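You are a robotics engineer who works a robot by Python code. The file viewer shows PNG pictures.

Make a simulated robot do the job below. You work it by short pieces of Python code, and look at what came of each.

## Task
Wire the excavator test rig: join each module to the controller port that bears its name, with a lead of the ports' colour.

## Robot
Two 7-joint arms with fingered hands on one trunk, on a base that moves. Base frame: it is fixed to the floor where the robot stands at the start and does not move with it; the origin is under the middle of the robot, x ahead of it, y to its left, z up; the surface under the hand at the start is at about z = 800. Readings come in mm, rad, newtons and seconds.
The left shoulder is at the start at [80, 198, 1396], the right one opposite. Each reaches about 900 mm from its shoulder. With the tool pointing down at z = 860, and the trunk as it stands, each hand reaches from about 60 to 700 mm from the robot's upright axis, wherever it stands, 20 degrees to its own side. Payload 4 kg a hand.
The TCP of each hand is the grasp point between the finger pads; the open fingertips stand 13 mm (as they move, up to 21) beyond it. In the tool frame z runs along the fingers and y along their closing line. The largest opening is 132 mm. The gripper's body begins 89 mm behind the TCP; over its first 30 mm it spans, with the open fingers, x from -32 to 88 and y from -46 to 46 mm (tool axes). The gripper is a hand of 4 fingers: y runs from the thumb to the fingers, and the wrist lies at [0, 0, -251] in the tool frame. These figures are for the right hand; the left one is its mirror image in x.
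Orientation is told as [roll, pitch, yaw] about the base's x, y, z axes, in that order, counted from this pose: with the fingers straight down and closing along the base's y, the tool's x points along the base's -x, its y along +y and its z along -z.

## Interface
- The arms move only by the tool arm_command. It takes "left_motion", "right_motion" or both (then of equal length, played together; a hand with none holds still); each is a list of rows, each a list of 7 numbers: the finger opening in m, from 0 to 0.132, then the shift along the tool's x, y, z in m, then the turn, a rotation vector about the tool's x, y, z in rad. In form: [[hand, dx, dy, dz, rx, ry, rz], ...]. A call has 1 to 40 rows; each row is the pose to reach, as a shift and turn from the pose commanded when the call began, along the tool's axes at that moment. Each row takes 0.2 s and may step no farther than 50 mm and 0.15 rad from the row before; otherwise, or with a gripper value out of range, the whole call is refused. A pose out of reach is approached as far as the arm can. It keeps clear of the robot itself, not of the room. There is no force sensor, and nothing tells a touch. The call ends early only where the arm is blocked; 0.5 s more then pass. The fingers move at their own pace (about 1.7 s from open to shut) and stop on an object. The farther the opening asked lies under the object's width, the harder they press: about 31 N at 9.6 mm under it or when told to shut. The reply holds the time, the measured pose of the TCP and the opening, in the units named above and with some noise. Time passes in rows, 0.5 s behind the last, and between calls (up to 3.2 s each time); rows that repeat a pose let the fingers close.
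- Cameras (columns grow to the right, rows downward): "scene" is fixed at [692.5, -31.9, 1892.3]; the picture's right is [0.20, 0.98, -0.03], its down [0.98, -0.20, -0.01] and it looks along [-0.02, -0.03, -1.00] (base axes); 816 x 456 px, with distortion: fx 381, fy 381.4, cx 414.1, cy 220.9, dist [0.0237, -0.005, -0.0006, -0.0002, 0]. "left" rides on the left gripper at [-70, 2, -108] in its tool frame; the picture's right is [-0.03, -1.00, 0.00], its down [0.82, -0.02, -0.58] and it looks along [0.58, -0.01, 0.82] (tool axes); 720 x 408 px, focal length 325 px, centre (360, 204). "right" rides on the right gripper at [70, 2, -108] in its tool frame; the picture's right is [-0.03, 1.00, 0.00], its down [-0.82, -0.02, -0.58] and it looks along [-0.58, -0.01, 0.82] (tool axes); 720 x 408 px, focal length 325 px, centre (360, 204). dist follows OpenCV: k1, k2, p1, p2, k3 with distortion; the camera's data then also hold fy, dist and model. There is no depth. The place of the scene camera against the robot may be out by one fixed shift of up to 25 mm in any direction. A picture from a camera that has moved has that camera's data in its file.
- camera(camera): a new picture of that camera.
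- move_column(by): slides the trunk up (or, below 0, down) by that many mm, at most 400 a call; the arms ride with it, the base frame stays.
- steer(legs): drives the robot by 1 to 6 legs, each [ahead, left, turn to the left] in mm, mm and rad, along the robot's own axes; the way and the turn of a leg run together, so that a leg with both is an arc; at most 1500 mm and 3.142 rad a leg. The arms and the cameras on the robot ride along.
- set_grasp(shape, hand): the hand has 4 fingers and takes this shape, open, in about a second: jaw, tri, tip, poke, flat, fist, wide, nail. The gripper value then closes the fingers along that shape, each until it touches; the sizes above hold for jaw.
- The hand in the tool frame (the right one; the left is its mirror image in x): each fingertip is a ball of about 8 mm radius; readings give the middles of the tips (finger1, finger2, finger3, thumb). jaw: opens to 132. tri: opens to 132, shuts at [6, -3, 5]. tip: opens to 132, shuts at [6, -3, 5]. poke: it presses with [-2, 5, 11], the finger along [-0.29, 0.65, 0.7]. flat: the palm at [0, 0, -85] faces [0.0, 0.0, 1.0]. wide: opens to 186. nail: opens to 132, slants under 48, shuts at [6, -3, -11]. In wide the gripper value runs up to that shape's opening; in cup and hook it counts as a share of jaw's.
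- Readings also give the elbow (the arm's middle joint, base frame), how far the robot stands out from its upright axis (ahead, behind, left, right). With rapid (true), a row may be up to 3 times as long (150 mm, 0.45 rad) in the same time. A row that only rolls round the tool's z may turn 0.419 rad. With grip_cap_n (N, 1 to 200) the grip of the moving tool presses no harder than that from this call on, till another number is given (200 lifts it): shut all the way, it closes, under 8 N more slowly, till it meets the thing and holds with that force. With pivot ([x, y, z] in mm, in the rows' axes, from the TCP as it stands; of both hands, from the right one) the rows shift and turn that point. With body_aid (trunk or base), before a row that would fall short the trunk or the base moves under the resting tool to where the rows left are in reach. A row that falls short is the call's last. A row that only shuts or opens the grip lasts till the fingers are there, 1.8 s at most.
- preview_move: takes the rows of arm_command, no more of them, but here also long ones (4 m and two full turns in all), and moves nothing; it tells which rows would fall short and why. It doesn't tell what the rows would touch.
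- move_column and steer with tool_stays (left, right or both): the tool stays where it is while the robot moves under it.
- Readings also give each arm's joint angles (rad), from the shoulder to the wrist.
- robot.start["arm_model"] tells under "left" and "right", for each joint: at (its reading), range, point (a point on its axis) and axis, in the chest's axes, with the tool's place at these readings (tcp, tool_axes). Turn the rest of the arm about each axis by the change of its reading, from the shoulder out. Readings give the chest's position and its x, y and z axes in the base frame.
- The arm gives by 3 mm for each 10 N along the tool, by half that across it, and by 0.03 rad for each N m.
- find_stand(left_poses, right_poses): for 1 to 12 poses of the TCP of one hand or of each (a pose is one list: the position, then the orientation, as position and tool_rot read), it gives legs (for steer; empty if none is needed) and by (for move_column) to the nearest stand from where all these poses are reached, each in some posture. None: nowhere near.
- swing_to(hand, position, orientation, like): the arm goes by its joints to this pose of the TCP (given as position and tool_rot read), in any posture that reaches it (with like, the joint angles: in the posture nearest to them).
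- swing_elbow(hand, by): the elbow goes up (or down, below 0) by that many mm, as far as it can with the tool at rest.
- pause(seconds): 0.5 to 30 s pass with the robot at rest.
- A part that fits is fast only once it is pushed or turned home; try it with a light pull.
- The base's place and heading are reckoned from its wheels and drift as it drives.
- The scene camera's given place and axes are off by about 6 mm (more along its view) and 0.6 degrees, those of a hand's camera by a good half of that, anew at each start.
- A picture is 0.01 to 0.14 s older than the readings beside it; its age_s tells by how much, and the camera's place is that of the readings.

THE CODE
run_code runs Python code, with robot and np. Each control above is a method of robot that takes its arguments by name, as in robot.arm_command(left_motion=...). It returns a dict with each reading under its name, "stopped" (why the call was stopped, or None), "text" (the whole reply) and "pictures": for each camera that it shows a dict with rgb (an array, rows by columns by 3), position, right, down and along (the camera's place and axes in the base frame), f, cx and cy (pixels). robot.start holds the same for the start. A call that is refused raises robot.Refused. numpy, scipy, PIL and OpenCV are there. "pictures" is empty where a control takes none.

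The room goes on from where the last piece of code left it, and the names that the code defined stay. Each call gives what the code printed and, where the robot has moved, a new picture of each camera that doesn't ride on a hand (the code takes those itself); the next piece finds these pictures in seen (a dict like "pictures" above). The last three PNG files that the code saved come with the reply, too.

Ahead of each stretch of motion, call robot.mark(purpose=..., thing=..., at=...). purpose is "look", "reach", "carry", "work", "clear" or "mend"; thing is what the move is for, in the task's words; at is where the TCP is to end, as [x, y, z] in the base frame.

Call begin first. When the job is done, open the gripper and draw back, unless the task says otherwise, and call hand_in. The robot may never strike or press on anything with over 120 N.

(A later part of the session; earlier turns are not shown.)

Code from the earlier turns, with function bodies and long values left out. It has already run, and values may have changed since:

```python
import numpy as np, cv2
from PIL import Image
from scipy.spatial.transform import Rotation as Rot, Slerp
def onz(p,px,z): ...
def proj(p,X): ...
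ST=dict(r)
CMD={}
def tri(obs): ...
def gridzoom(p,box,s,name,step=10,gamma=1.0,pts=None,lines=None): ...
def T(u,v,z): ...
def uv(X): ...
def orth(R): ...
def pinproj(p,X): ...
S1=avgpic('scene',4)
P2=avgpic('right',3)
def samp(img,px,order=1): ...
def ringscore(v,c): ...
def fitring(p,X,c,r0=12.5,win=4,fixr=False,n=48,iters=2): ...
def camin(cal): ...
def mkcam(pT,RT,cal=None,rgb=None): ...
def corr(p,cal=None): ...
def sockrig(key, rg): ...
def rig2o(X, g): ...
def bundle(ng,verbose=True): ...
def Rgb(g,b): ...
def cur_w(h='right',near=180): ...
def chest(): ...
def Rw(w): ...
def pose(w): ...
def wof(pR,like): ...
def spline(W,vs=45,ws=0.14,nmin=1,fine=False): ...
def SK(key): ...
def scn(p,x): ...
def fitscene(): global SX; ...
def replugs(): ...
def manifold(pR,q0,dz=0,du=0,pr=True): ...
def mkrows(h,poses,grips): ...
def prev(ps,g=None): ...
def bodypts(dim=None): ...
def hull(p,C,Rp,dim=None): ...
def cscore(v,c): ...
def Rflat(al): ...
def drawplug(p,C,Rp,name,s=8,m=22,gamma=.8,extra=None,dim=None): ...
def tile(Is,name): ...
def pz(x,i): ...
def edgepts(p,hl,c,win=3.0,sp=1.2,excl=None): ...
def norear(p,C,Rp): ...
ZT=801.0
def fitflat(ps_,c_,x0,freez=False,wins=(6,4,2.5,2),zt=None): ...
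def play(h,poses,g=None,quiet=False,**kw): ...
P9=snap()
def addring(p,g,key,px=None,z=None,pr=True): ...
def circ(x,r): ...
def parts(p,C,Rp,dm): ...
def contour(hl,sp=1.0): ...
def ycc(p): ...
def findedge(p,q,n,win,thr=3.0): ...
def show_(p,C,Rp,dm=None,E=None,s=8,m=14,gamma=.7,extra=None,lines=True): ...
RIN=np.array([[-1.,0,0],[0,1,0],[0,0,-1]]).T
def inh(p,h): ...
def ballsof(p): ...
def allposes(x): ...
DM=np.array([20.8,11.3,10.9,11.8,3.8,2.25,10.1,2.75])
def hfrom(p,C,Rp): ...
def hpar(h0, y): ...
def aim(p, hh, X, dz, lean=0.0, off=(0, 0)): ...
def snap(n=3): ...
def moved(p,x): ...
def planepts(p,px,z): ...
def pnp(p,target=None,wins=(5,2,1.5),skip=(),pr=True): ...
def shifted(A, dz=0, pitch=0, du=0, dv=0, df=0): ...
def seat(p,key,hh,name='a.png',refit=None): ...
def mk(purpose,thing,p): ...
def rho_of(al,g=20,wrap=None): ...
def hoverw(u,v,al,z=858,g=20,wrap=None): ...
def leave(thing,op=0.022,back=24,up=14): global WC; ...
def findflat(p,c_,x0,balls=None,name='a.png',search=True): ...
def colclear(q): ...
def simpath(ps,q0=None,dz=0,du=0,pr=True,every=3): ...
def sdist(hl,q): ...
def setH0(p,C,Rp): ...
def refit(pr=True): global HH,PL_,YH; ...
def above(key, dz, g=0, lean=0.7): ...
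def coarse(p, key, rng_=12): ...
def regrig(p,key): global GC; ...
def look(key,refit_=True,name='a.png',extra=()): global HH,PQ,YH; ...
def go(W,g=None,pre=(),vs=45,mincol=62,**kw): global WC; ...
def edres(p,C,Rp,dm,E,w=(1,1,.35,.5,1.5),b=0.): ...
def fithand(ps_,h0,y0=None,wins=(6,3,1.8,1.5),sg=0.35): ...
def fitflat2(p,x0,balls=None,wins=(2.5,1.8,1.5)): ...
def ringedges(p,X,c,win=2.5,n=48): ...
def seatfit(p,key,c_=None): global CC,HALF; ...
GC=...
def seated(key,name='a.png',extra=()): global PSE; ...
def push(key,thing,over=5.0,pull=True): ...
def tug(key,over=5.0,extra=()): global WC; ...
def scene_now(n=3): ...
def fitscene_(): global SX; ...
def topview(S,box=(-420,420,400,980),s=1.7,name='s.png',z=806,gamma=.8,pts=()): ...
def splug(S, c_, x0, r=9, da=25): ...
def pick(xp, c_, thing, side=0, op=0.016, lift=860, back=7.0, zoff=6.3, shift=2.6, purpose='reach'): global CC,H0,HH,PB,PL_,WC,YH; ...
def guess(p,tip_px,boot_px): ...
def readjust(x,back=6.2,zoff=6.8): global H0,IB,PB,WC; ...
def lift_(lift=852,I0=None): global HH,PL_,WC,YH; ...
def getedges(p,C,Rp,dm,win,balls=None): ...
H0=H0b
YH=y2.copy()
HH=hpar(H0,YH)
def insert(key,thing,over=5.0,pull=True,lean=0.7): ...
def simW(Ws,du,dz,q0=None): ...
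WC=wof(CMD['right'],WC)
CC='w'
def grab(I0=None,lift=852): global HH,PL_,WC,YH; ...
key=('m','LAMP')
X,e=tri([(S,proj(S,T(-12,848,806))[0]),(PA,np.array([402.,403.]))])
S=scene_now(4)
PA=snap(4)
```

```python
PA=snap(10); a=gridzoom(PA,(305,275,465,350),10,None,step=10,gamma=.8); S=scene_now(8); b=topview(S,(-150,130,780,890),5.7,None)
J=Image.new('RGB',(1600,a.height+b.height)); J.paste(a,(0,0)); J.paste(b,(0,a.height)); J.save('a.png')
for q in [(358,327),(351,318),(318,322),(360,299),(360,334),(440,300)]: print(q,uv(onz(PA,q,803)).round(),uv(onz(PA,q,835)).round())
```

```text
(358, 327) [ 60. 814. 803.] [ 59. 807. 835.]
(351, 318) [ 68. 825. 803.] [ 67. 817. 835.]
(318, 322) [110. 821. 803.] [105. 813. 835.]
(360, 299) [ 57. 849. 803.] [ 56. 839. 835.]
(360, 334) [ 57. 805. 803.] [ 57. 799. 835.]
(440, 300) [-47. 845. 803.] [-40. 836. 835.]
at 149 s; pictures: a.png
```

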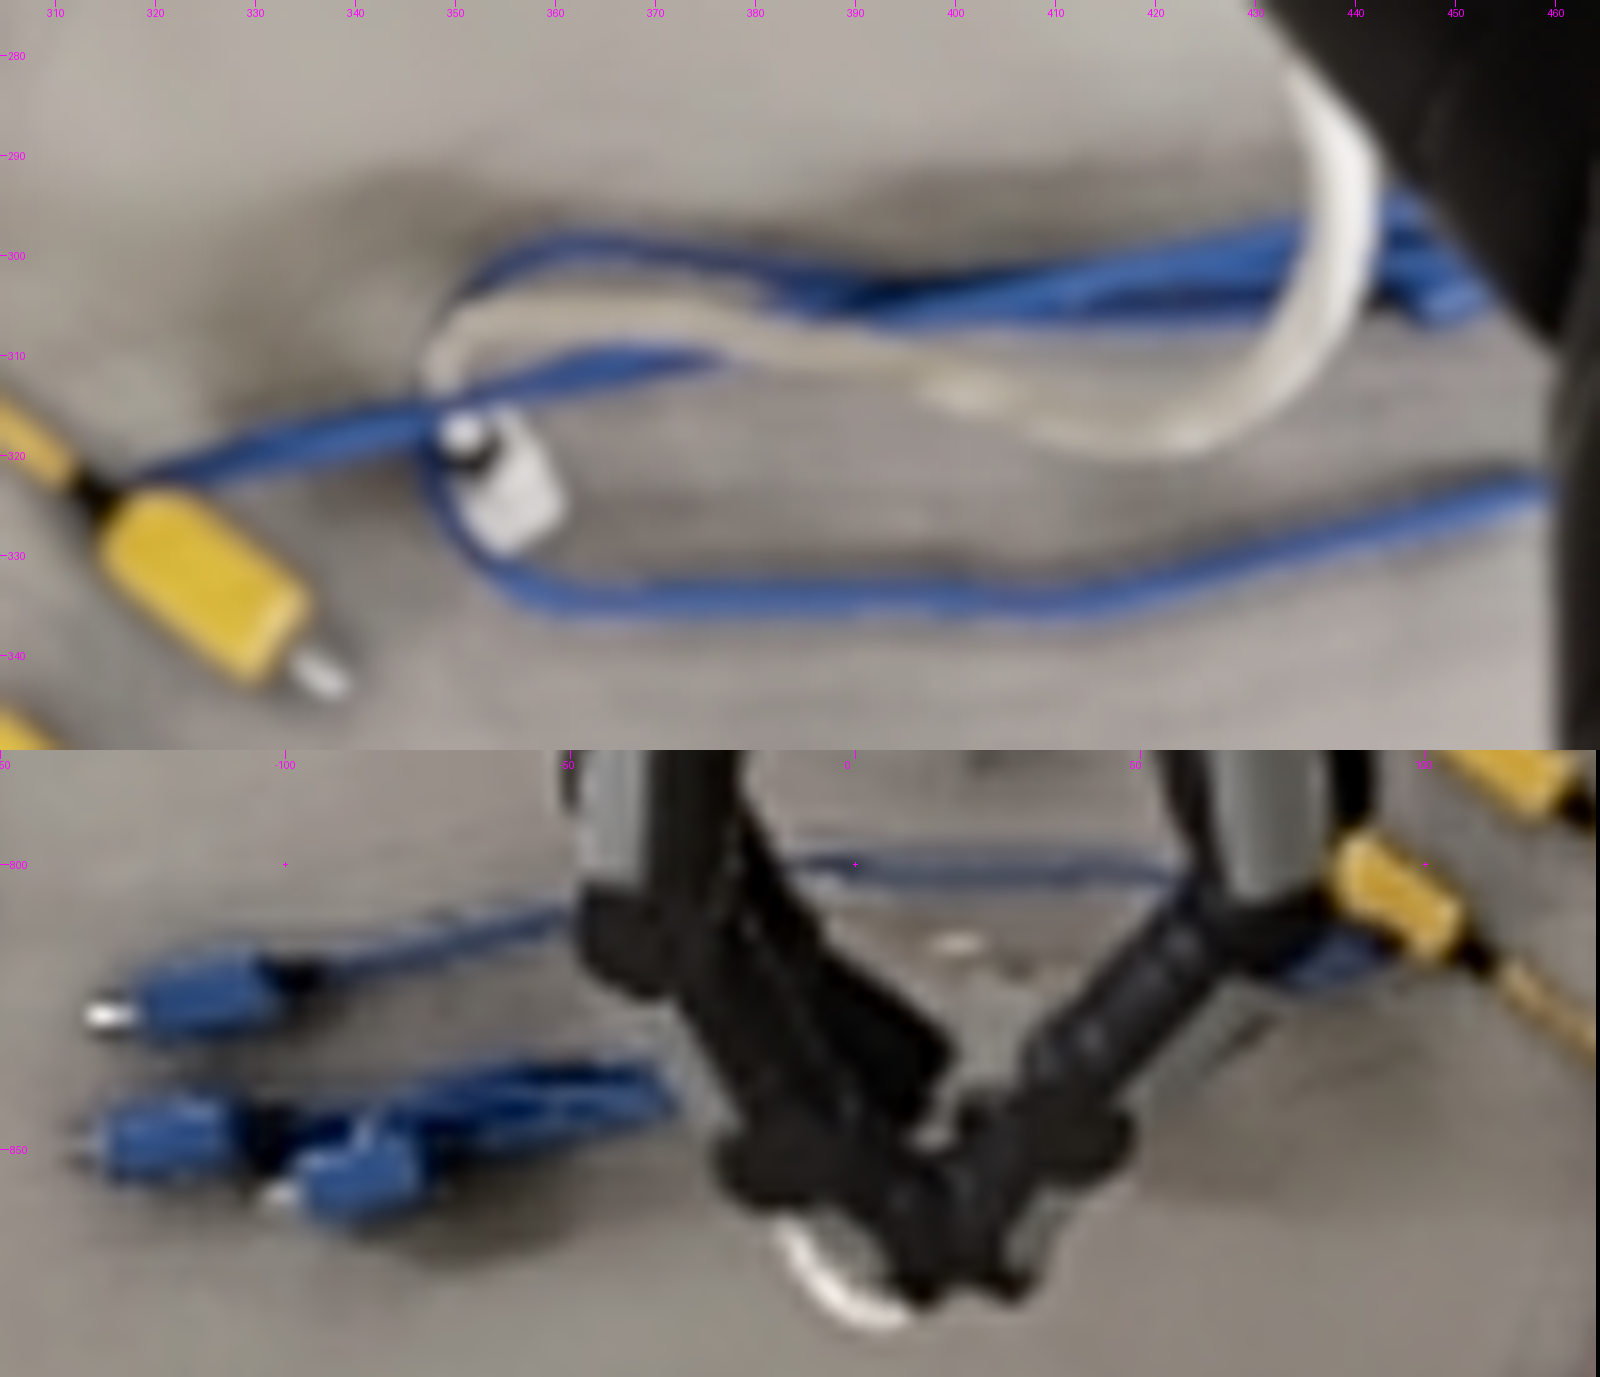

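```python
mk('carry','white lead, to the LAMP module',pose(above(key,12))[0])
go([[50,640,985,-4,84,0],above(key,12,g=-6,lean=1.2)])
regrig(snap(),key); e=look(key)
```

```text
widened 1 col 63
t 151.5 pinch [  6.4 555.2 869.8] err [ 1.3  0.5 -1.1] [0.003 0.006 0.006] q [-0.124, -0.574, 0.592, 1.388, 0.759, 2.262, -0.648] zc 1273.7 p1 [ 11.1   3.7 -11.1   3.8] p2 [ 4.2 -1.1]
rig moved [ 5. -1.] GC [-1.223 -1.855 -0.007]
pnp d [-0.01 -0.03  0.49] rot [0.    0.001 0.   ] {'mBUCKET': (39, np.float64(-0.03)), 'mBEACON': (22, np.float64(-0.05)), 'mLAMP': (48, np.float64(-0.01))} med 0.08
refit [-0.44 -0.07 -0.22] [ 0.2 -4.   1.7] tip moves [-0.26 -0.35 -0.65]
tip-socket [-3.62  1.11 11.4 ] axis [ 2.1 -0.7]
at 152 s; pictures: scene, a.png
```

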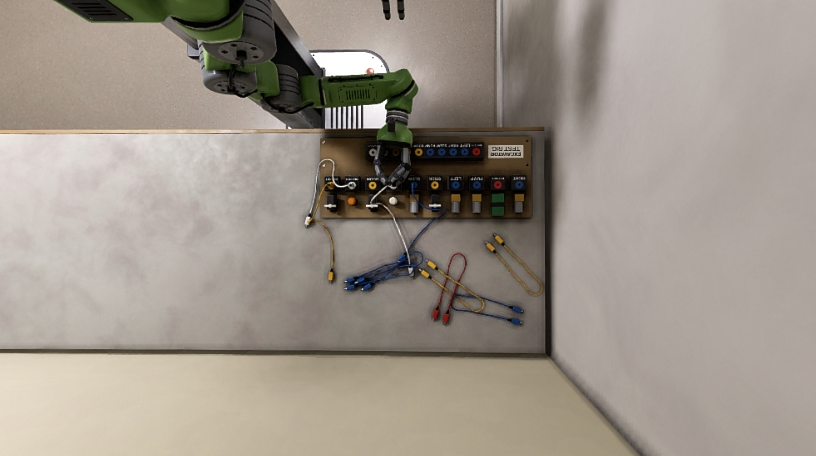

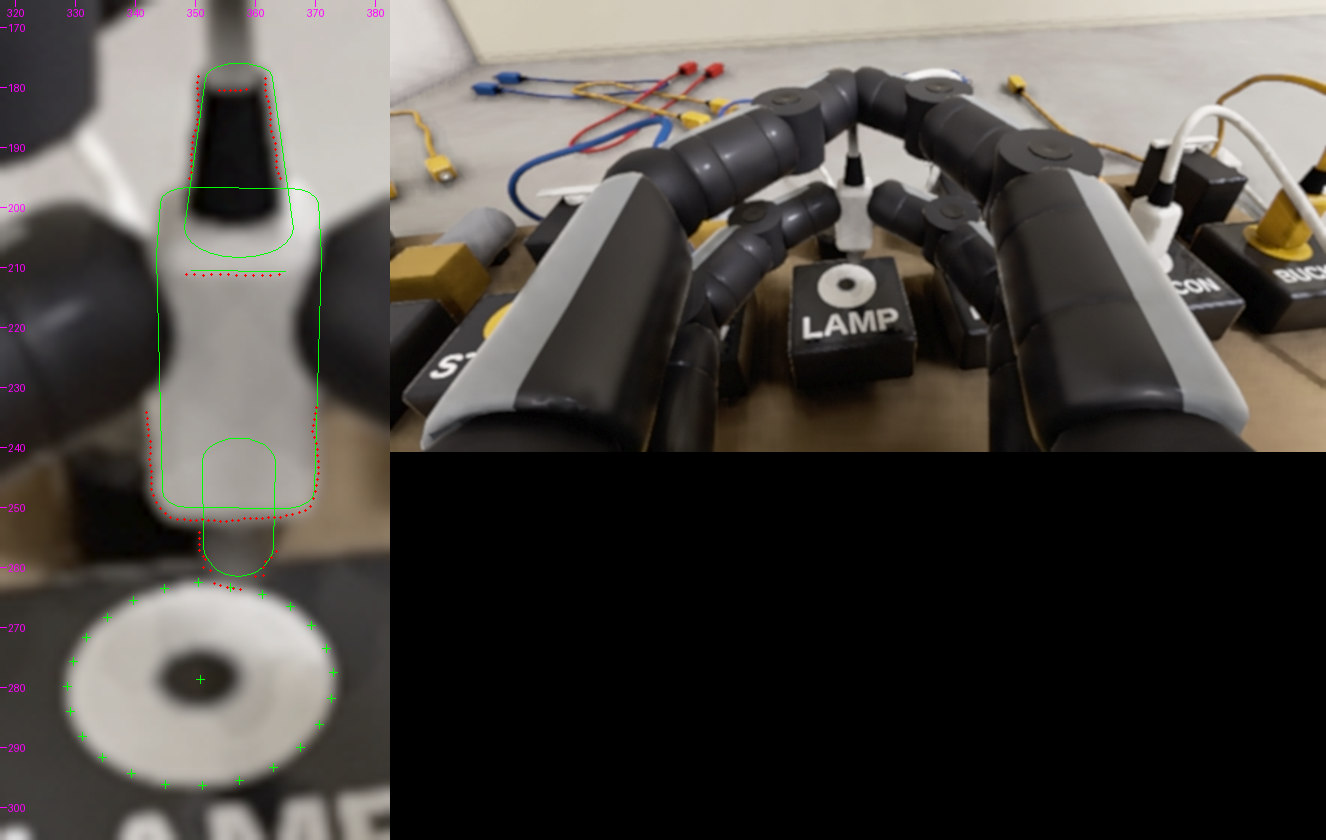

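```python
def adopt(wt=0.6):
    global YH,HH
    y=PQ['y']; YH=np.where([0,1,0,0,0,1],y,YH*(1-wt)+y*wt); HH=hpar(H0,YH)
def autolean():
    a=Rot.from_rotvec(HH[3:]).as_matrix()@RIN[:,0]; pitch=np.degrees(np.arctan2(a[2],-a[0])); return float(np.clip(-pitch-1.4,0,2.4))
adopt(); insert(key,'white plug into the LAMP module',lean=autolean())
```

```text
t 152.3 pinch [  9.4 555.1 861.1] err [ 0.2  0.9 -1.1] [0.    0.004 0.006] q [-0.124, -0.552, 0.581, 1.358, 0.773, 2.262, -0.661] zc 1273.7 p1 [ 11.1   3.7 -11.1   3.8] p2 [ 4.2 -1.1]
pnp d [-0.44 -0.93 -0.19] rot [0.001 0.001 0.001] {'mBUCKET': (32, np.float64(0.03)), 'mBEACON': (15, np.float64(-0.04)), 'mLAMP': (34, np.float64(-0.04)), 'mSTICK': (34, np.float64(-0.02))} med 0.06
tip-socket [-1.49 -0.57  1.86] axis [ 0.3 -2.2]
t 154.1 pinch [ 10.7 554.3 846.1] err [-0.  -0.6 -0. ] [0.003 0.006 0.007] q [-0.117, -0.529, 0.56, 1.332, 0.81, 2.239, -0.616] zc 1272.6 p1 [ 9.4  3.9 -9.7  3.9] p2 [ 4.2 -1.1]
hand: tip if no slip [  0.23  -0.29 -11.29]  boot 1.05 front 2.45 rings 3
t 155.6 pinch [  9.6 554.2 855.4] err [-1.  -0.6 -0.2] [0.001 0.003 0.002] q [-0.119, -0.546, 0.578, 1.356, 0.803, 2.246, -0.648] zc 1273.0 p1 [ 12.5   4.6 -11.4   5.2] p2 [ 6.2 -2.8]
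hand: tip if no slip [-0.29 -0.   -4.26]  boot 1.49 front 2.70 rings 4
at 156 s; pictures: scene, a.png
```

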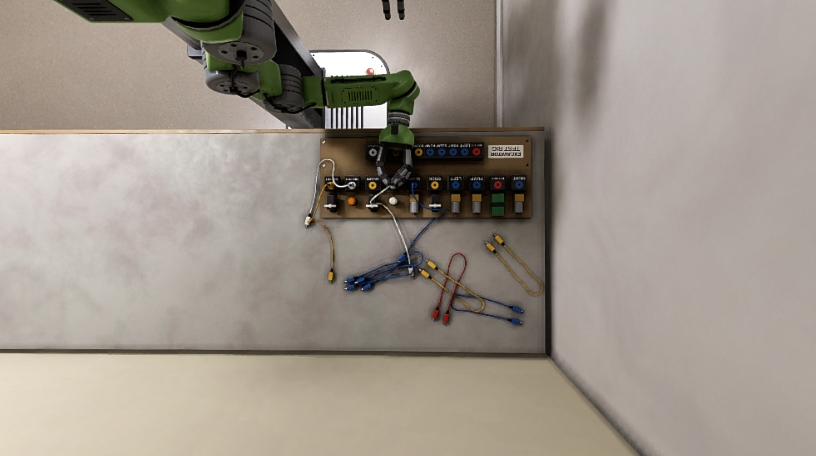

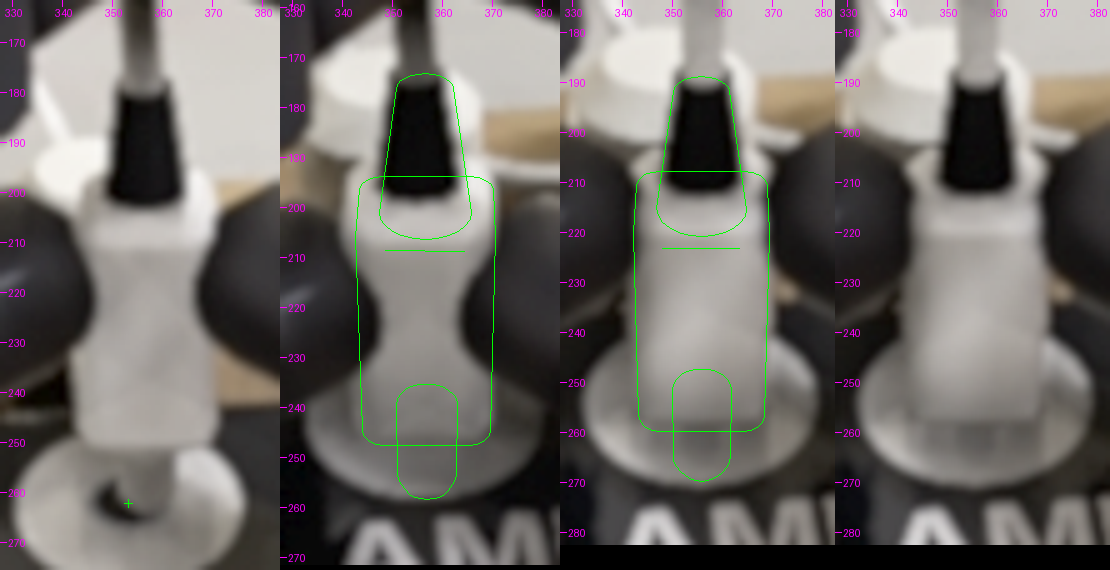

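```python
def repress(key,down=4.5,fwd=1.2,over=5.5):
    A=CMD['right']; B=shifted(A,-down,df=fwd)
    play('right',[A,shifted(A,-down/2,df=fwd/2),B],0.016)
    play('right',[B,B,B,B]+[shifted(B,-over*t) for t in (.35,.7,1)],0.002,grip_cap_n=200)
    e,z,I=seated(key); tug(key,over,[I])
repress(key)
```

```text
t 157.3 pinch [  9.4 556.1 850.2] err [-1.1  0.1 -0.9] [0.001 0.005 0.004] q [-0.115, -0.538, 0.567, 1.342, 0.808, 2.239, -0.628] zc 1273.0 p1 [ 16.3   4.9 -16.1   4.9] p2 [ 16.2 -15.5]
t 159.7 pinch [ 10.1 555.7 848.4] err [-0.5 -0.5  2.7] [0.003 0.01  0.007] q [-0.112, -0.531, 0.56, 1.333, 0.81, 2.231, -0.614] zc 1273.2 p1 [ 10.4   5.  -11.    3.3] p2 [5.8 0.6]
hand: tip if no slip [-0.16  1.36 -9.68]  boot -0.24 front 1.30 rings 4
t 161.4 pinch [ 10.6 555.4 852.8] err [ 0.1 -0.6 -2.8] [-0.     0.003  0.002] q [-0.117, -0.543, 0.574, 1.353, 0.806, 2.241, -0.641] zc 1272.8 p1 [ 11.3   5.2 -13.4   6.4] p2 [ 6.6 -1.9]
hand: tip if no slip [-0.15  0.75 -5.8 ]  boot 0.57 front 1.75 rings 4
at 161 s; pictures: scene, a.png
```

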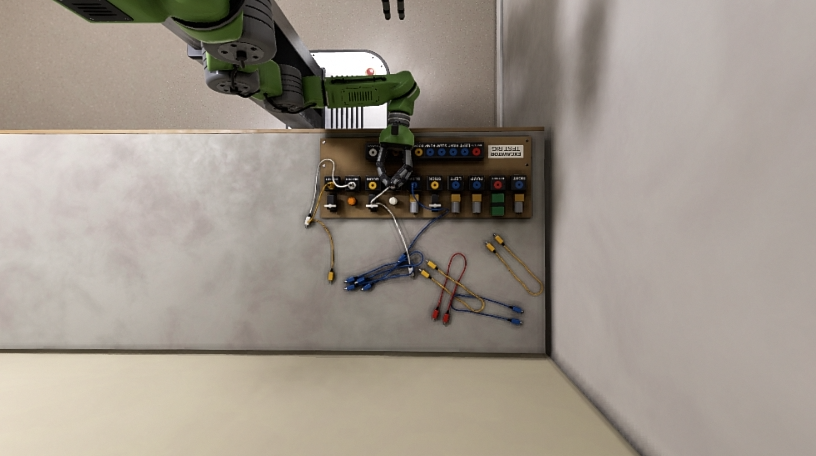

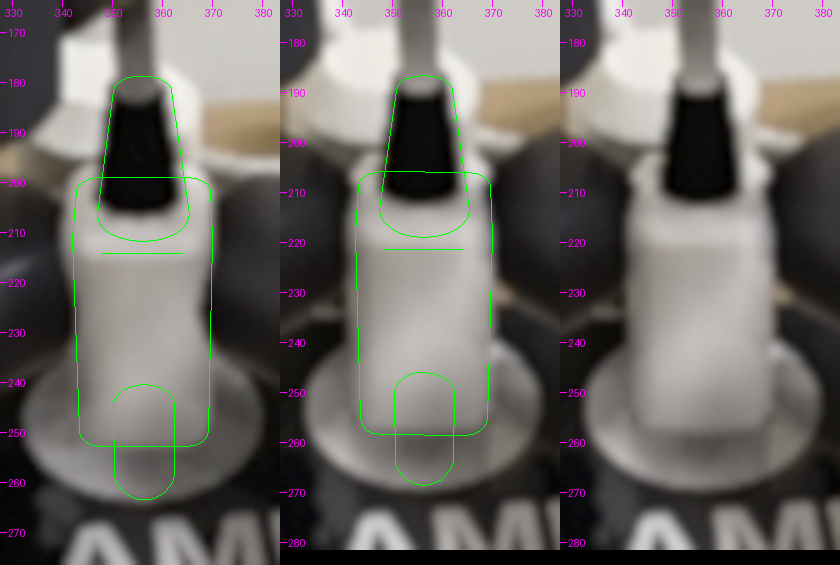

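```python
def push(key,thing,over=5.5,pull=True):
    e=look(key,False,None); I=show_(PQ,*inh(PQ,HH),None,None,s=5,m=14,extra=pinproj(PQ,SK(key)),lines=False)
    if np.hypot(*e[:2])>2.0 or not 0.3<e[2]<5: I.save('a.png'); raise RuntimeError('look again')
    A=shifted(CMD['right'],0,0,-e[0],-e[1]); D=e[2]+9.2+over
    mk('work',thing,shifted(A,-D)[0])
    first=[shifted(A,-max(e[2]-1.5,0))] if np.hypot(*e[:2])>0.6 else []
    play('right',first+[shifted(A,-D*t,pp) for t,pp in ((.2,0),(.38,.1),(.54,.3),(.68,.6),(.8,.9),(.91,1.1),(1,1.2))],grip_cap_n=200)
    e2,z,I2=seated(key,extra=[I])
    if e2[2]>-8.0 or z>0.6: raise RuntimeError('not home?')
    if pull: tug(key,over,[I,I2])
play('right',leave('white plug in the LAMP module',back=26,up=22),0.022,grip_cap_n=12)
S=scene_now(8); topview(S,(-200,420,640,970),2.6,'s.png'); PA=snap(5); gridzoom(PA,(100,20,620,180),3,'a.png',step=0,gamma=.8)
```

```text
t 163.1 pinch [ 12.5 530.7 876.3] err [-0.6  0.6 -1.3] [ 0.005 -0.002 -0.   ] q [-0.211, -0.586, 0.648, 1.407, 0.719, 2.403, -0.831] zc 1272.8 p1 [ 18.8   6.2 -19.3   6.5] p2 [ 18.2 -19.1]
at 163 s; pictures: scene, s.png, a.png
```

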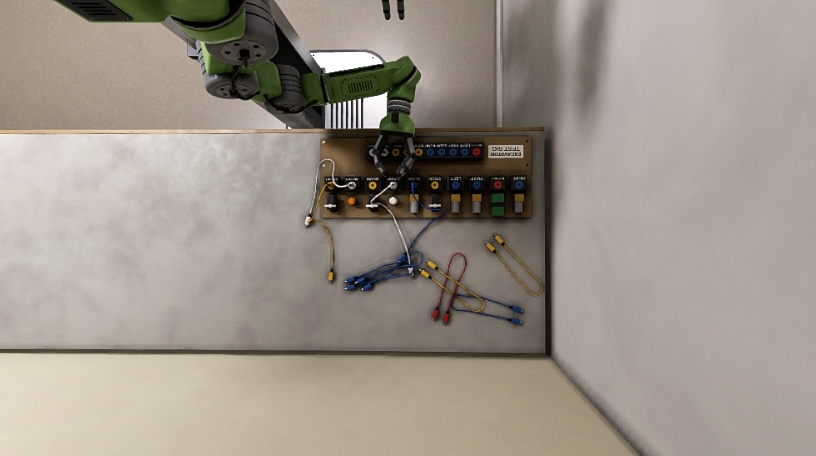

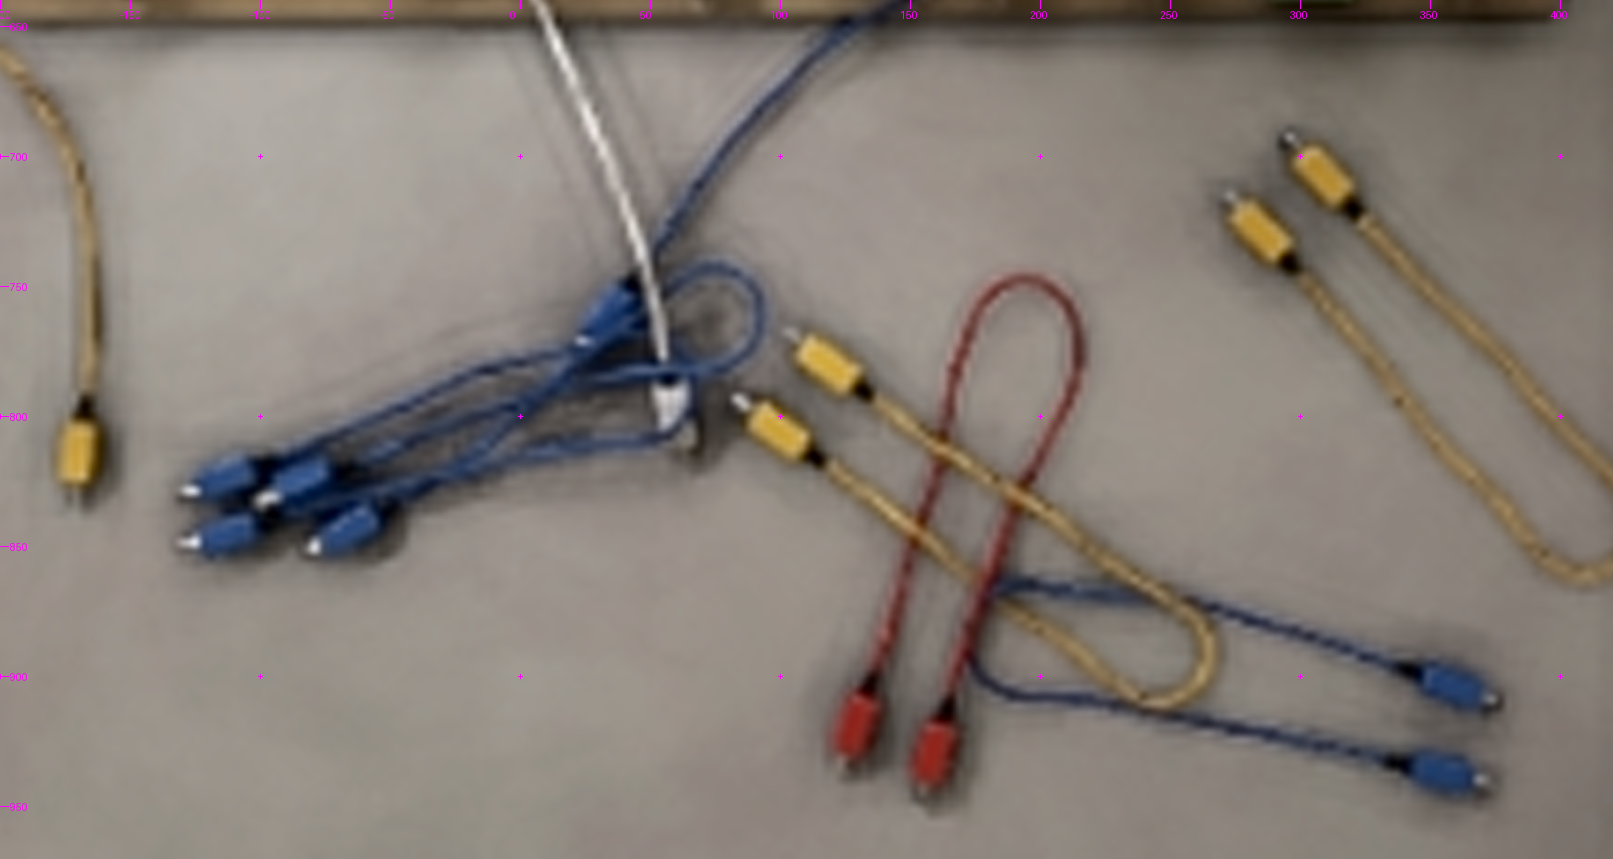

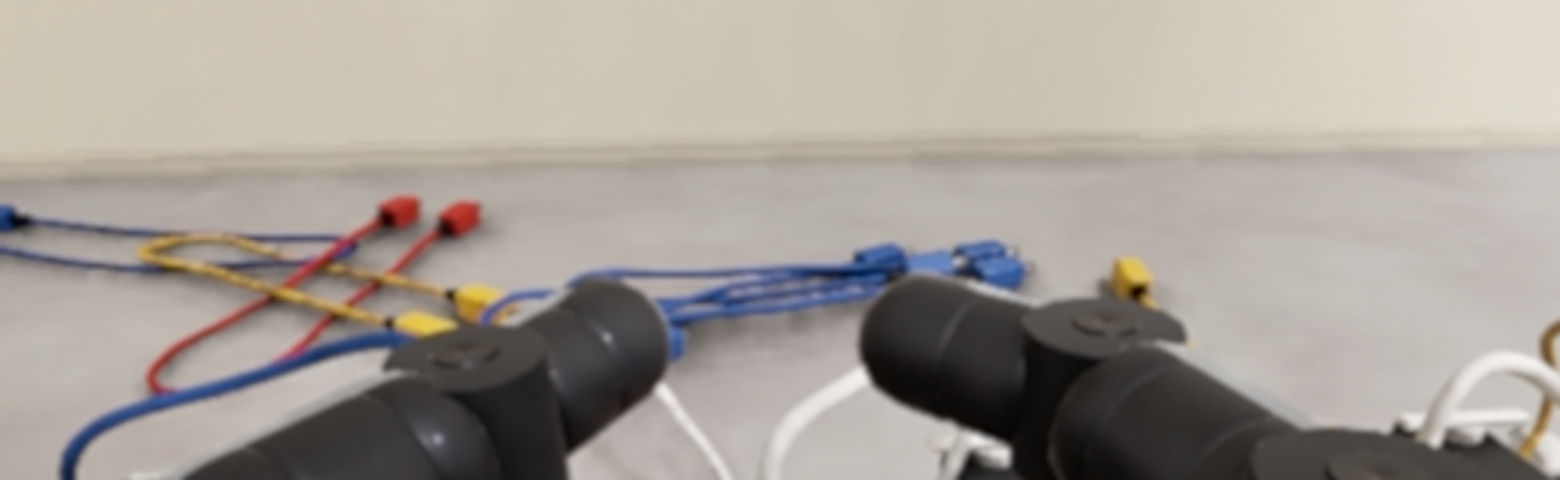

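```python
a=gridzoom(P9,(290,225,440,375),6,None,step=0,gamma=.9); b=gridzoom(PA,(135,80,275,145),6.4,None,step=0,gamma=.9); c_=gridzoom(P2,(0,160,75,360),4.5,None,step=0,gamma=.9)
tile([a,b],'a.png')
```

```text
at 163 s; pictures: a.png
```

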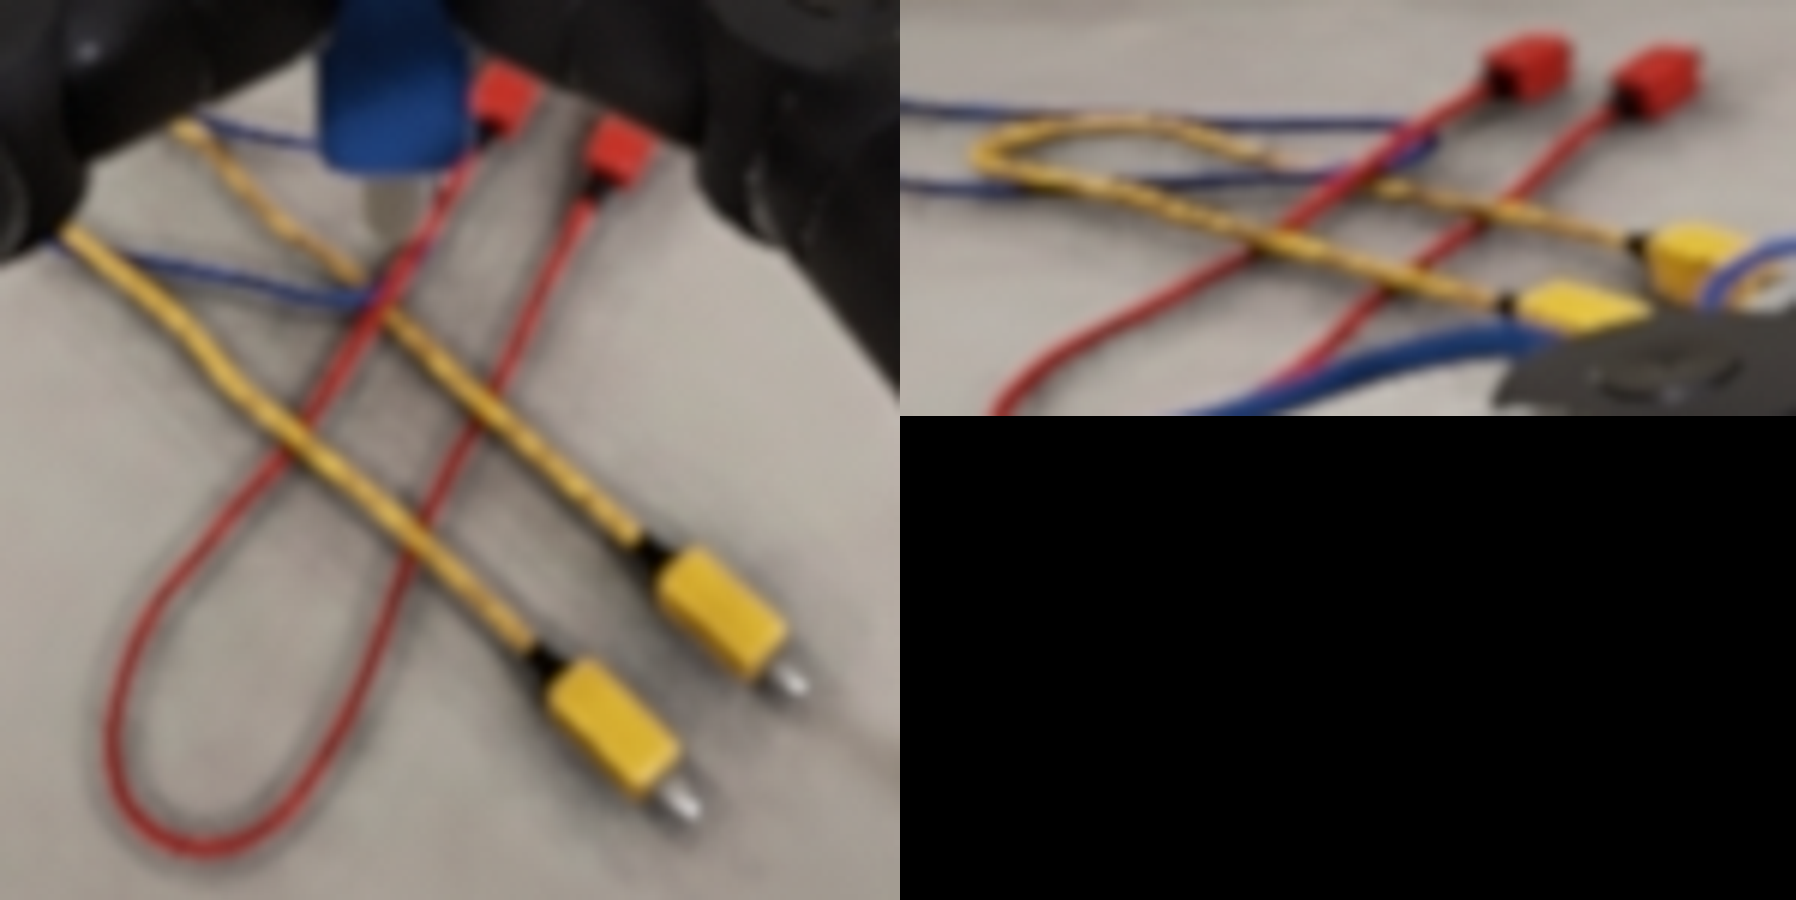

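```python
def findflat(p,c_,x0,balls=None,name='a.png',R_=12):
    global CC
    CC=c_; x=np.array(x0,float); im=p['rgb'].astype(float)
    gi=np.array([[a,b,DM[2]/2] for a in (-7,-2,3,8) for b in (-3,0,3)]); go_=np.array([[a,b,1] for a in (-8,0,8) for b in (-9,9)]+[[17,b,DM[2]/2] for b in (-5,5)]); gb=np.array([[a,0,2.5] for a in (-14,-16.5,-19,-21)]); gc=np.array([[-27,0,0],[-31,0,0]])
    G=np.vstack([gi,go_,gb,gc]); cand=np.array([(du,dv,da) for du in np.arange(-R_,R_+.1,1.) for dv in np.arange(-R_,R_+.1,1.) for da in np.arange(-15,15.1,3)])
    X=np.concatenate([T(x[0]+du,x[1]+dv,ZT+DM[2]/2)+G@Rflat(x[2]+da).T for du,dv,da in cand]); v=samp(im,pinproj(p,X)); sc=cscore(v,c_).reshape(len(cand),-1); lum=v.mean(1).reshape(len(cand),-1)
    scr=.5*sc[:,:12].min(1)+.5*sc[:,:12].mean(1)-(np.maximum(sc[:,12:20],np.median(sc[:,12:20])).mean(1))-.35*lum[:,20:24].mean(1)+.25*sc[:,24:].mean(1)-0.01*(cand[:,:2]**2).sum(1)
    x=x+cand[np.argmax(scr)]
    x,(C,Rp),E=fitflat2(p,x,balls,wins=(3.5,2.5,1.8,1.5))
    n=[len(e) for e in E]; r_=edres(p,C,Rp,DM,E); ok=n[0]>55 and n[1]>10 and np.median(abs(r_))<1.1
    print('plug',x.round(1),'edges',n,'res %.2f'%np.median(abs(r_)),'OK' if ok else 'POOR'); I=show_(p,C,Rp,None,E,s=5,m=12)
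    if name: tile([gridzoom(p,(130,0,590,330),1.6,None,step=40,gamma=.75),I],name)
    return x
xy2=splug(S,'y',np.array([118,780,-127.])); Wh=hoverw(*xy2,z=852,wrap=True); mk('reach','yellow lead',pose(Wh)[0]-[0,0,44])
go([[70,545,945,0,68,8],[115,700,935,15,25,25],Wh],0.022)
PH=snap(); xp=findflat(PH,'y',xy2)
```

```text
widened 1 col 67
t 166.5 pinch [124.4 786.3 851.4] err [-0.   1.8 -0.5] [ 0.     0.004 -0.001] q [0.935, 0.66, 0.527, 0.496, 2.443, 2.066, -2.515] zc 1272.5 p1 [ 18.8   6.2 -19.3   6.5] p2 [ 18.2 -19.1]
plug [ 120.5  779.7 -127.1] edges [102, 23, 15, 12, 6] res 0.31 OK
at 167 s; pictures: scene, a.png
```

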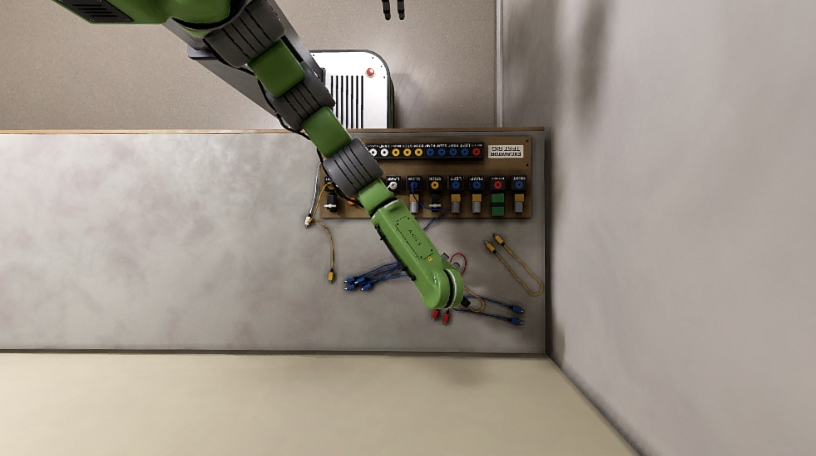

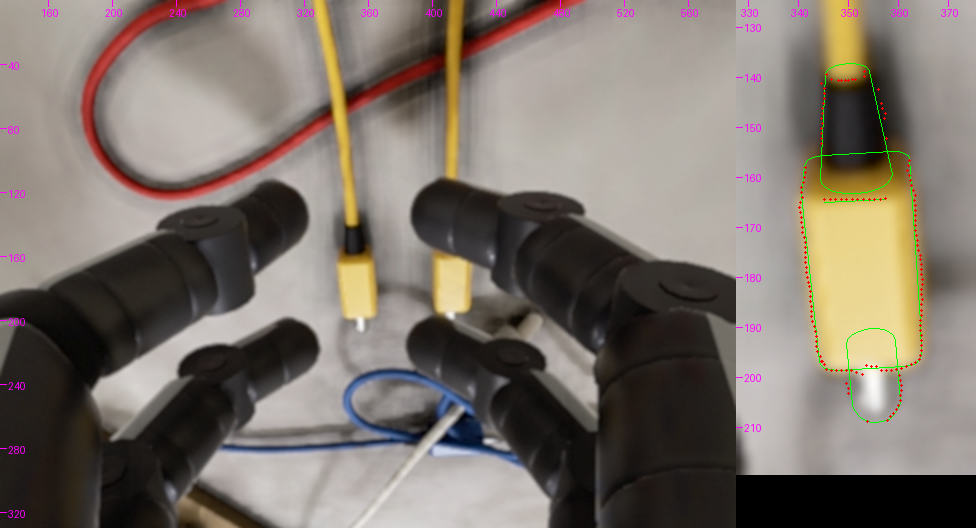

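```python
S=scene_now(4)
topview(S,(-300,450,380,1030),1.6,'s.png')
PH=snap()
from PIL import Image
Image.fromarray(PH['rgb']).save('h.png')
print(WC, xp)
import inspect
```

```text
[124.401 784.453 852.     20.      0.     30.5  ] [ 120.484  779.673 -127.127]
at 167 s; pictures: s.png, h.png
```

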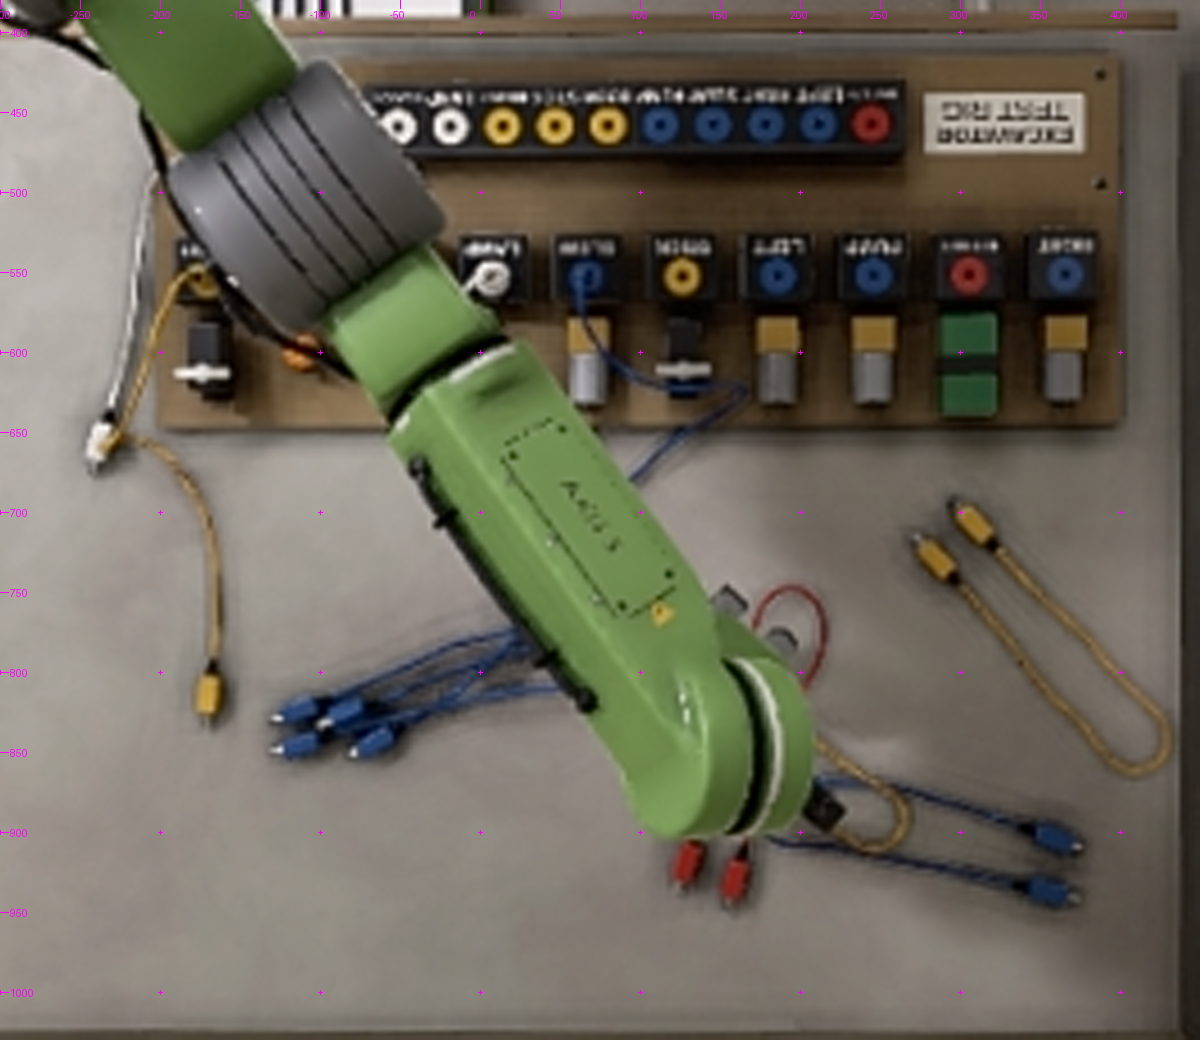

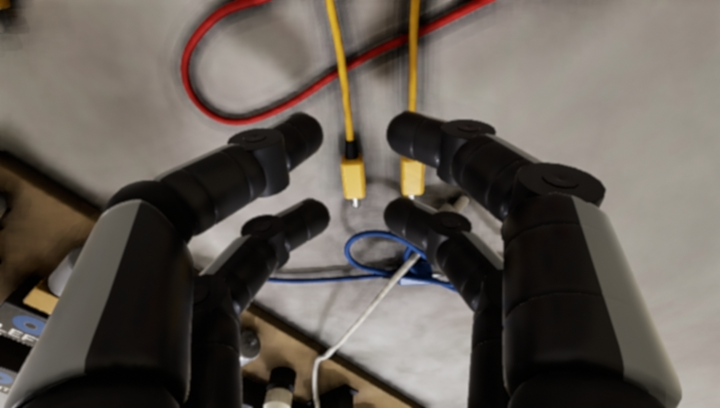

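```python
print(ST['robot x, y, heading'], uv([*ST['robot x, y, heading'][:2],0]), ST['chest position'], GC)
```

```text
[70.8, -308.9, 1.367] [-288.432  131.297    0.   ] [73.8, -309.6, 1272.5] [-1.223 -1.855 -0.007]
at 167 s; pictures: none, as the robot has not moved
```

```python
pick(xp,'y','yellow lead',side=+1,back=6.4,zoff=6.2,lift=850)
```

```text
t 168.2 pinch [127.2 781.2 810.6] err [-0.1 -0.3  3.5] [0.004 0.005 0.006] q [0.927, 0.693, 0.403, 0.489, 2.525, 1.923, -2.464] zc 1274.3 p1 [ 13.2   4.7 -14.8   5. ] p2 [ 13.9 -13. ]
on table [ 120.6  776.5 -125.4] H0 [-25.    0.4   7.7] -2.0 zfit 9.1
t 171.3 pinch [128.3 781.1 848.7] err [ 1.  -0.4 -1.3] [0.    0.    0.004] q [0.923, 0.651, 0.534, 0.497, 2.443, 2.068, -2.539] zc 1274.5 p1 [ 10.8   4.1 -11.7   5.5] p2 [  2.2 -10. ]
in hand [-0.24 -0.92 -0.12] [ 0.   1.8 -2.5] [59, 31, 18, 12, 6]
at 171 s; pictures: scene, a.png
```

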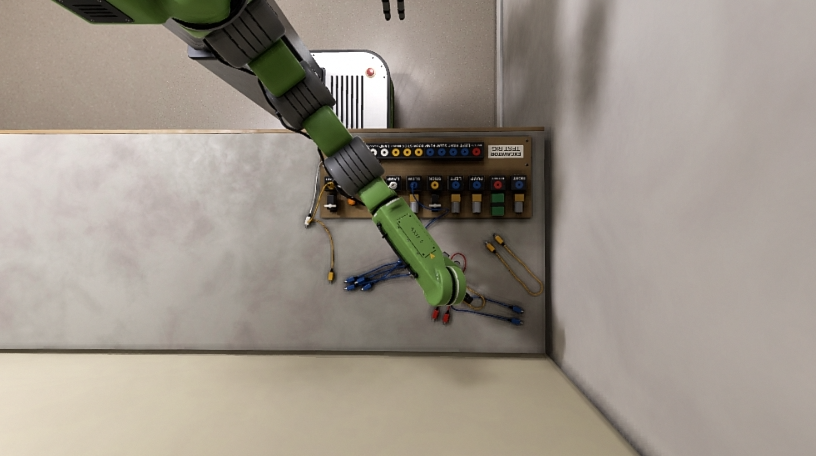

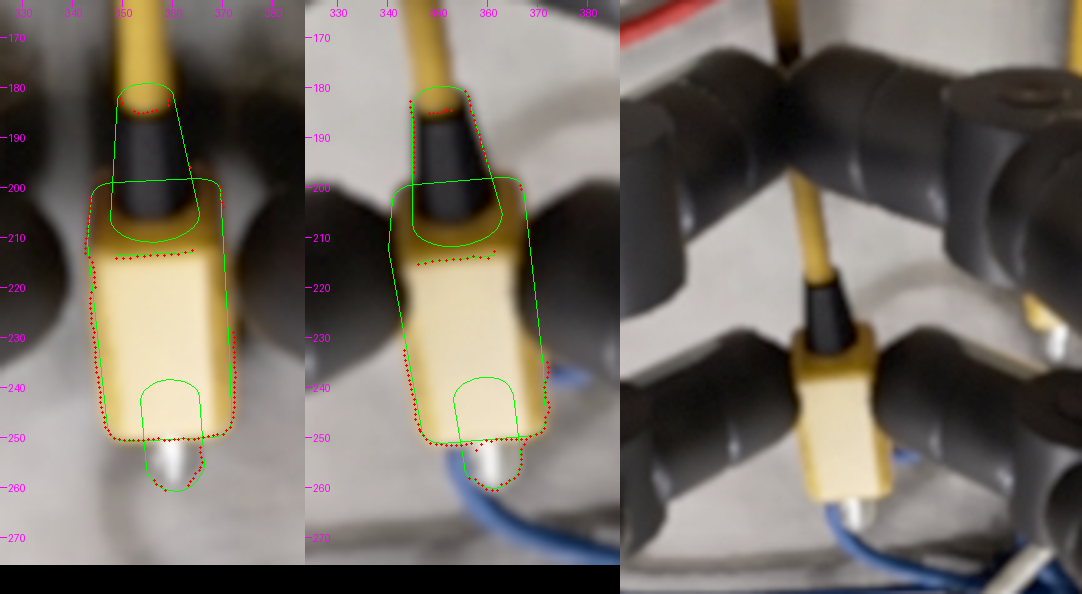

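```python
p=snap(); Image.fromarray(p['rgb']).resize((1440,816),Image.LANCZOS).save('h.png')
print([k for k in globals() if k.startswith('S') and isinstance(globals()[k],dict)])
print(WC, HH)
```

```text
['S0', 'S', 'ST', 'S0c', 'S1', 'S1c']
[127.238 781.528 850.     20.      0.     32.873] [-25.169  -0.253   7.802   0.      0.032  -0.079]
at 171 s; pictures: h.png
```

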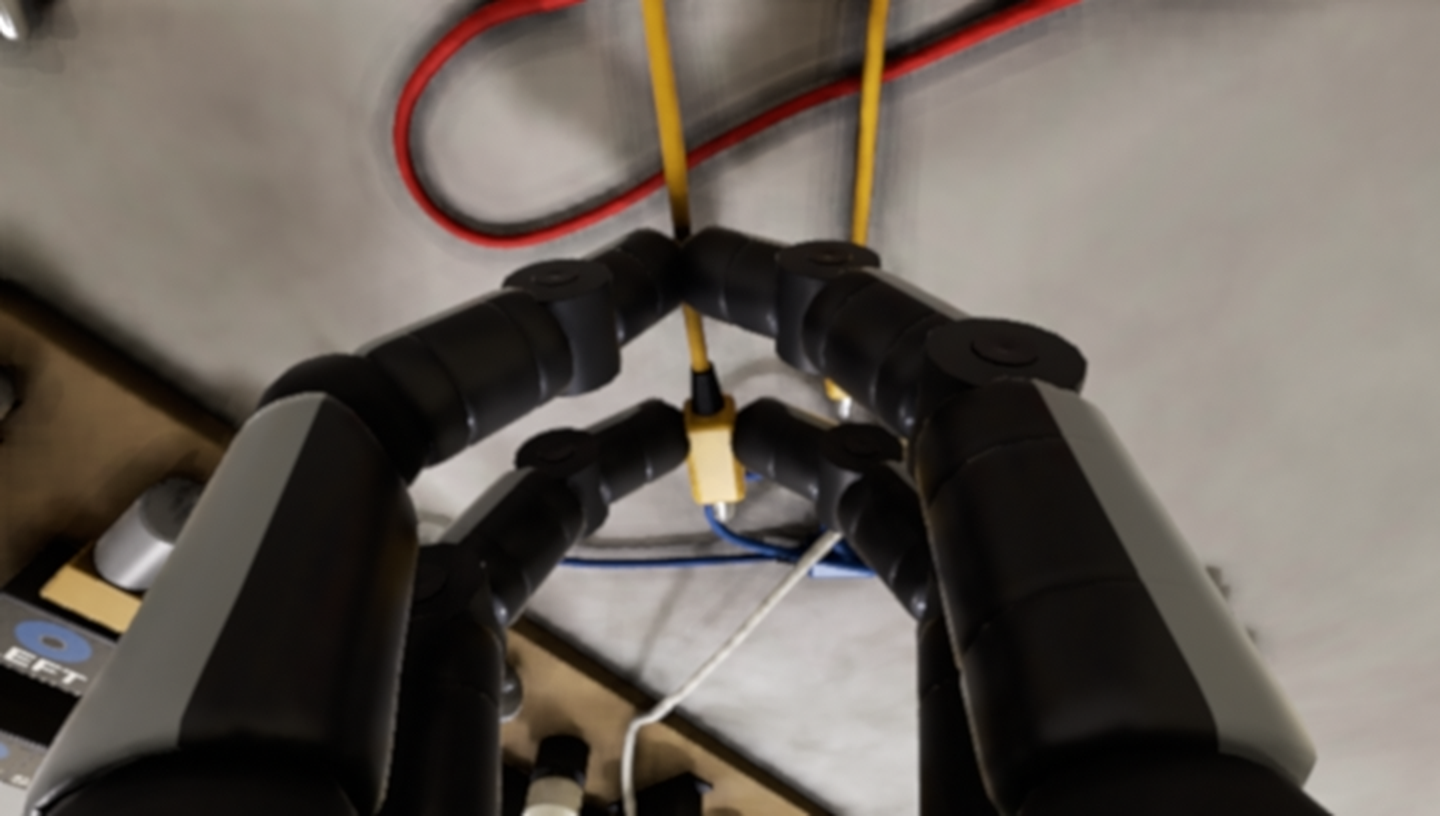

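```python
topview(S1,(50,430,690,980),3.2,'s.png')
key=('m','BOOM')
Wa=above(key,12,g=-15,lean=1.2); print(Wa)
path=[WC,[175,800,930,20,25,20],[260,825,1060,25,60,10],[300,830,1180,25,85,0]]
ps=spline(path,vs=40); simpath(ps); print(prev(ps))
```

```text
[-45.784 555.053 872.128 -15.     86.972   0.   ]
0 [ 0.91  0.59  0.58  0.56  2.43  2.06 -2.49] dq 0.06 col 183 elb [ -47.  538. 1104.] wr [ 142.  781. 1117.] 
3 [ 0.82  0.38  0.74  0.86  2.35  1.95 -2.2 ] dq 0.10 col 170 elb [ -52.  499. 1078.] wr [ 148.  714. 1167.] 
6 [ 0.72  0.32  0.74  1.07  2.32  1.66 -1.93] dq 0.11 col 166 elb [ -45.  474. 1064.] wr [ 163.  657. 1195.] 
9 [ 0.64  0.32  0.68  1.2   2.26  1.33 -1.63] dq 0.11 col 167 elb [ -36.  458. 1056.] wr [ 179.  617. 1208.] 
12 [ 0.59  0.38  0.62  1.25  2.15  1.07 -1.33] dq 0.06 col 172 elb [ -23.  455. 1057.] wr [ 193.  600. 1220.] 
True
at 171 s; pictures: scene, s.png
```

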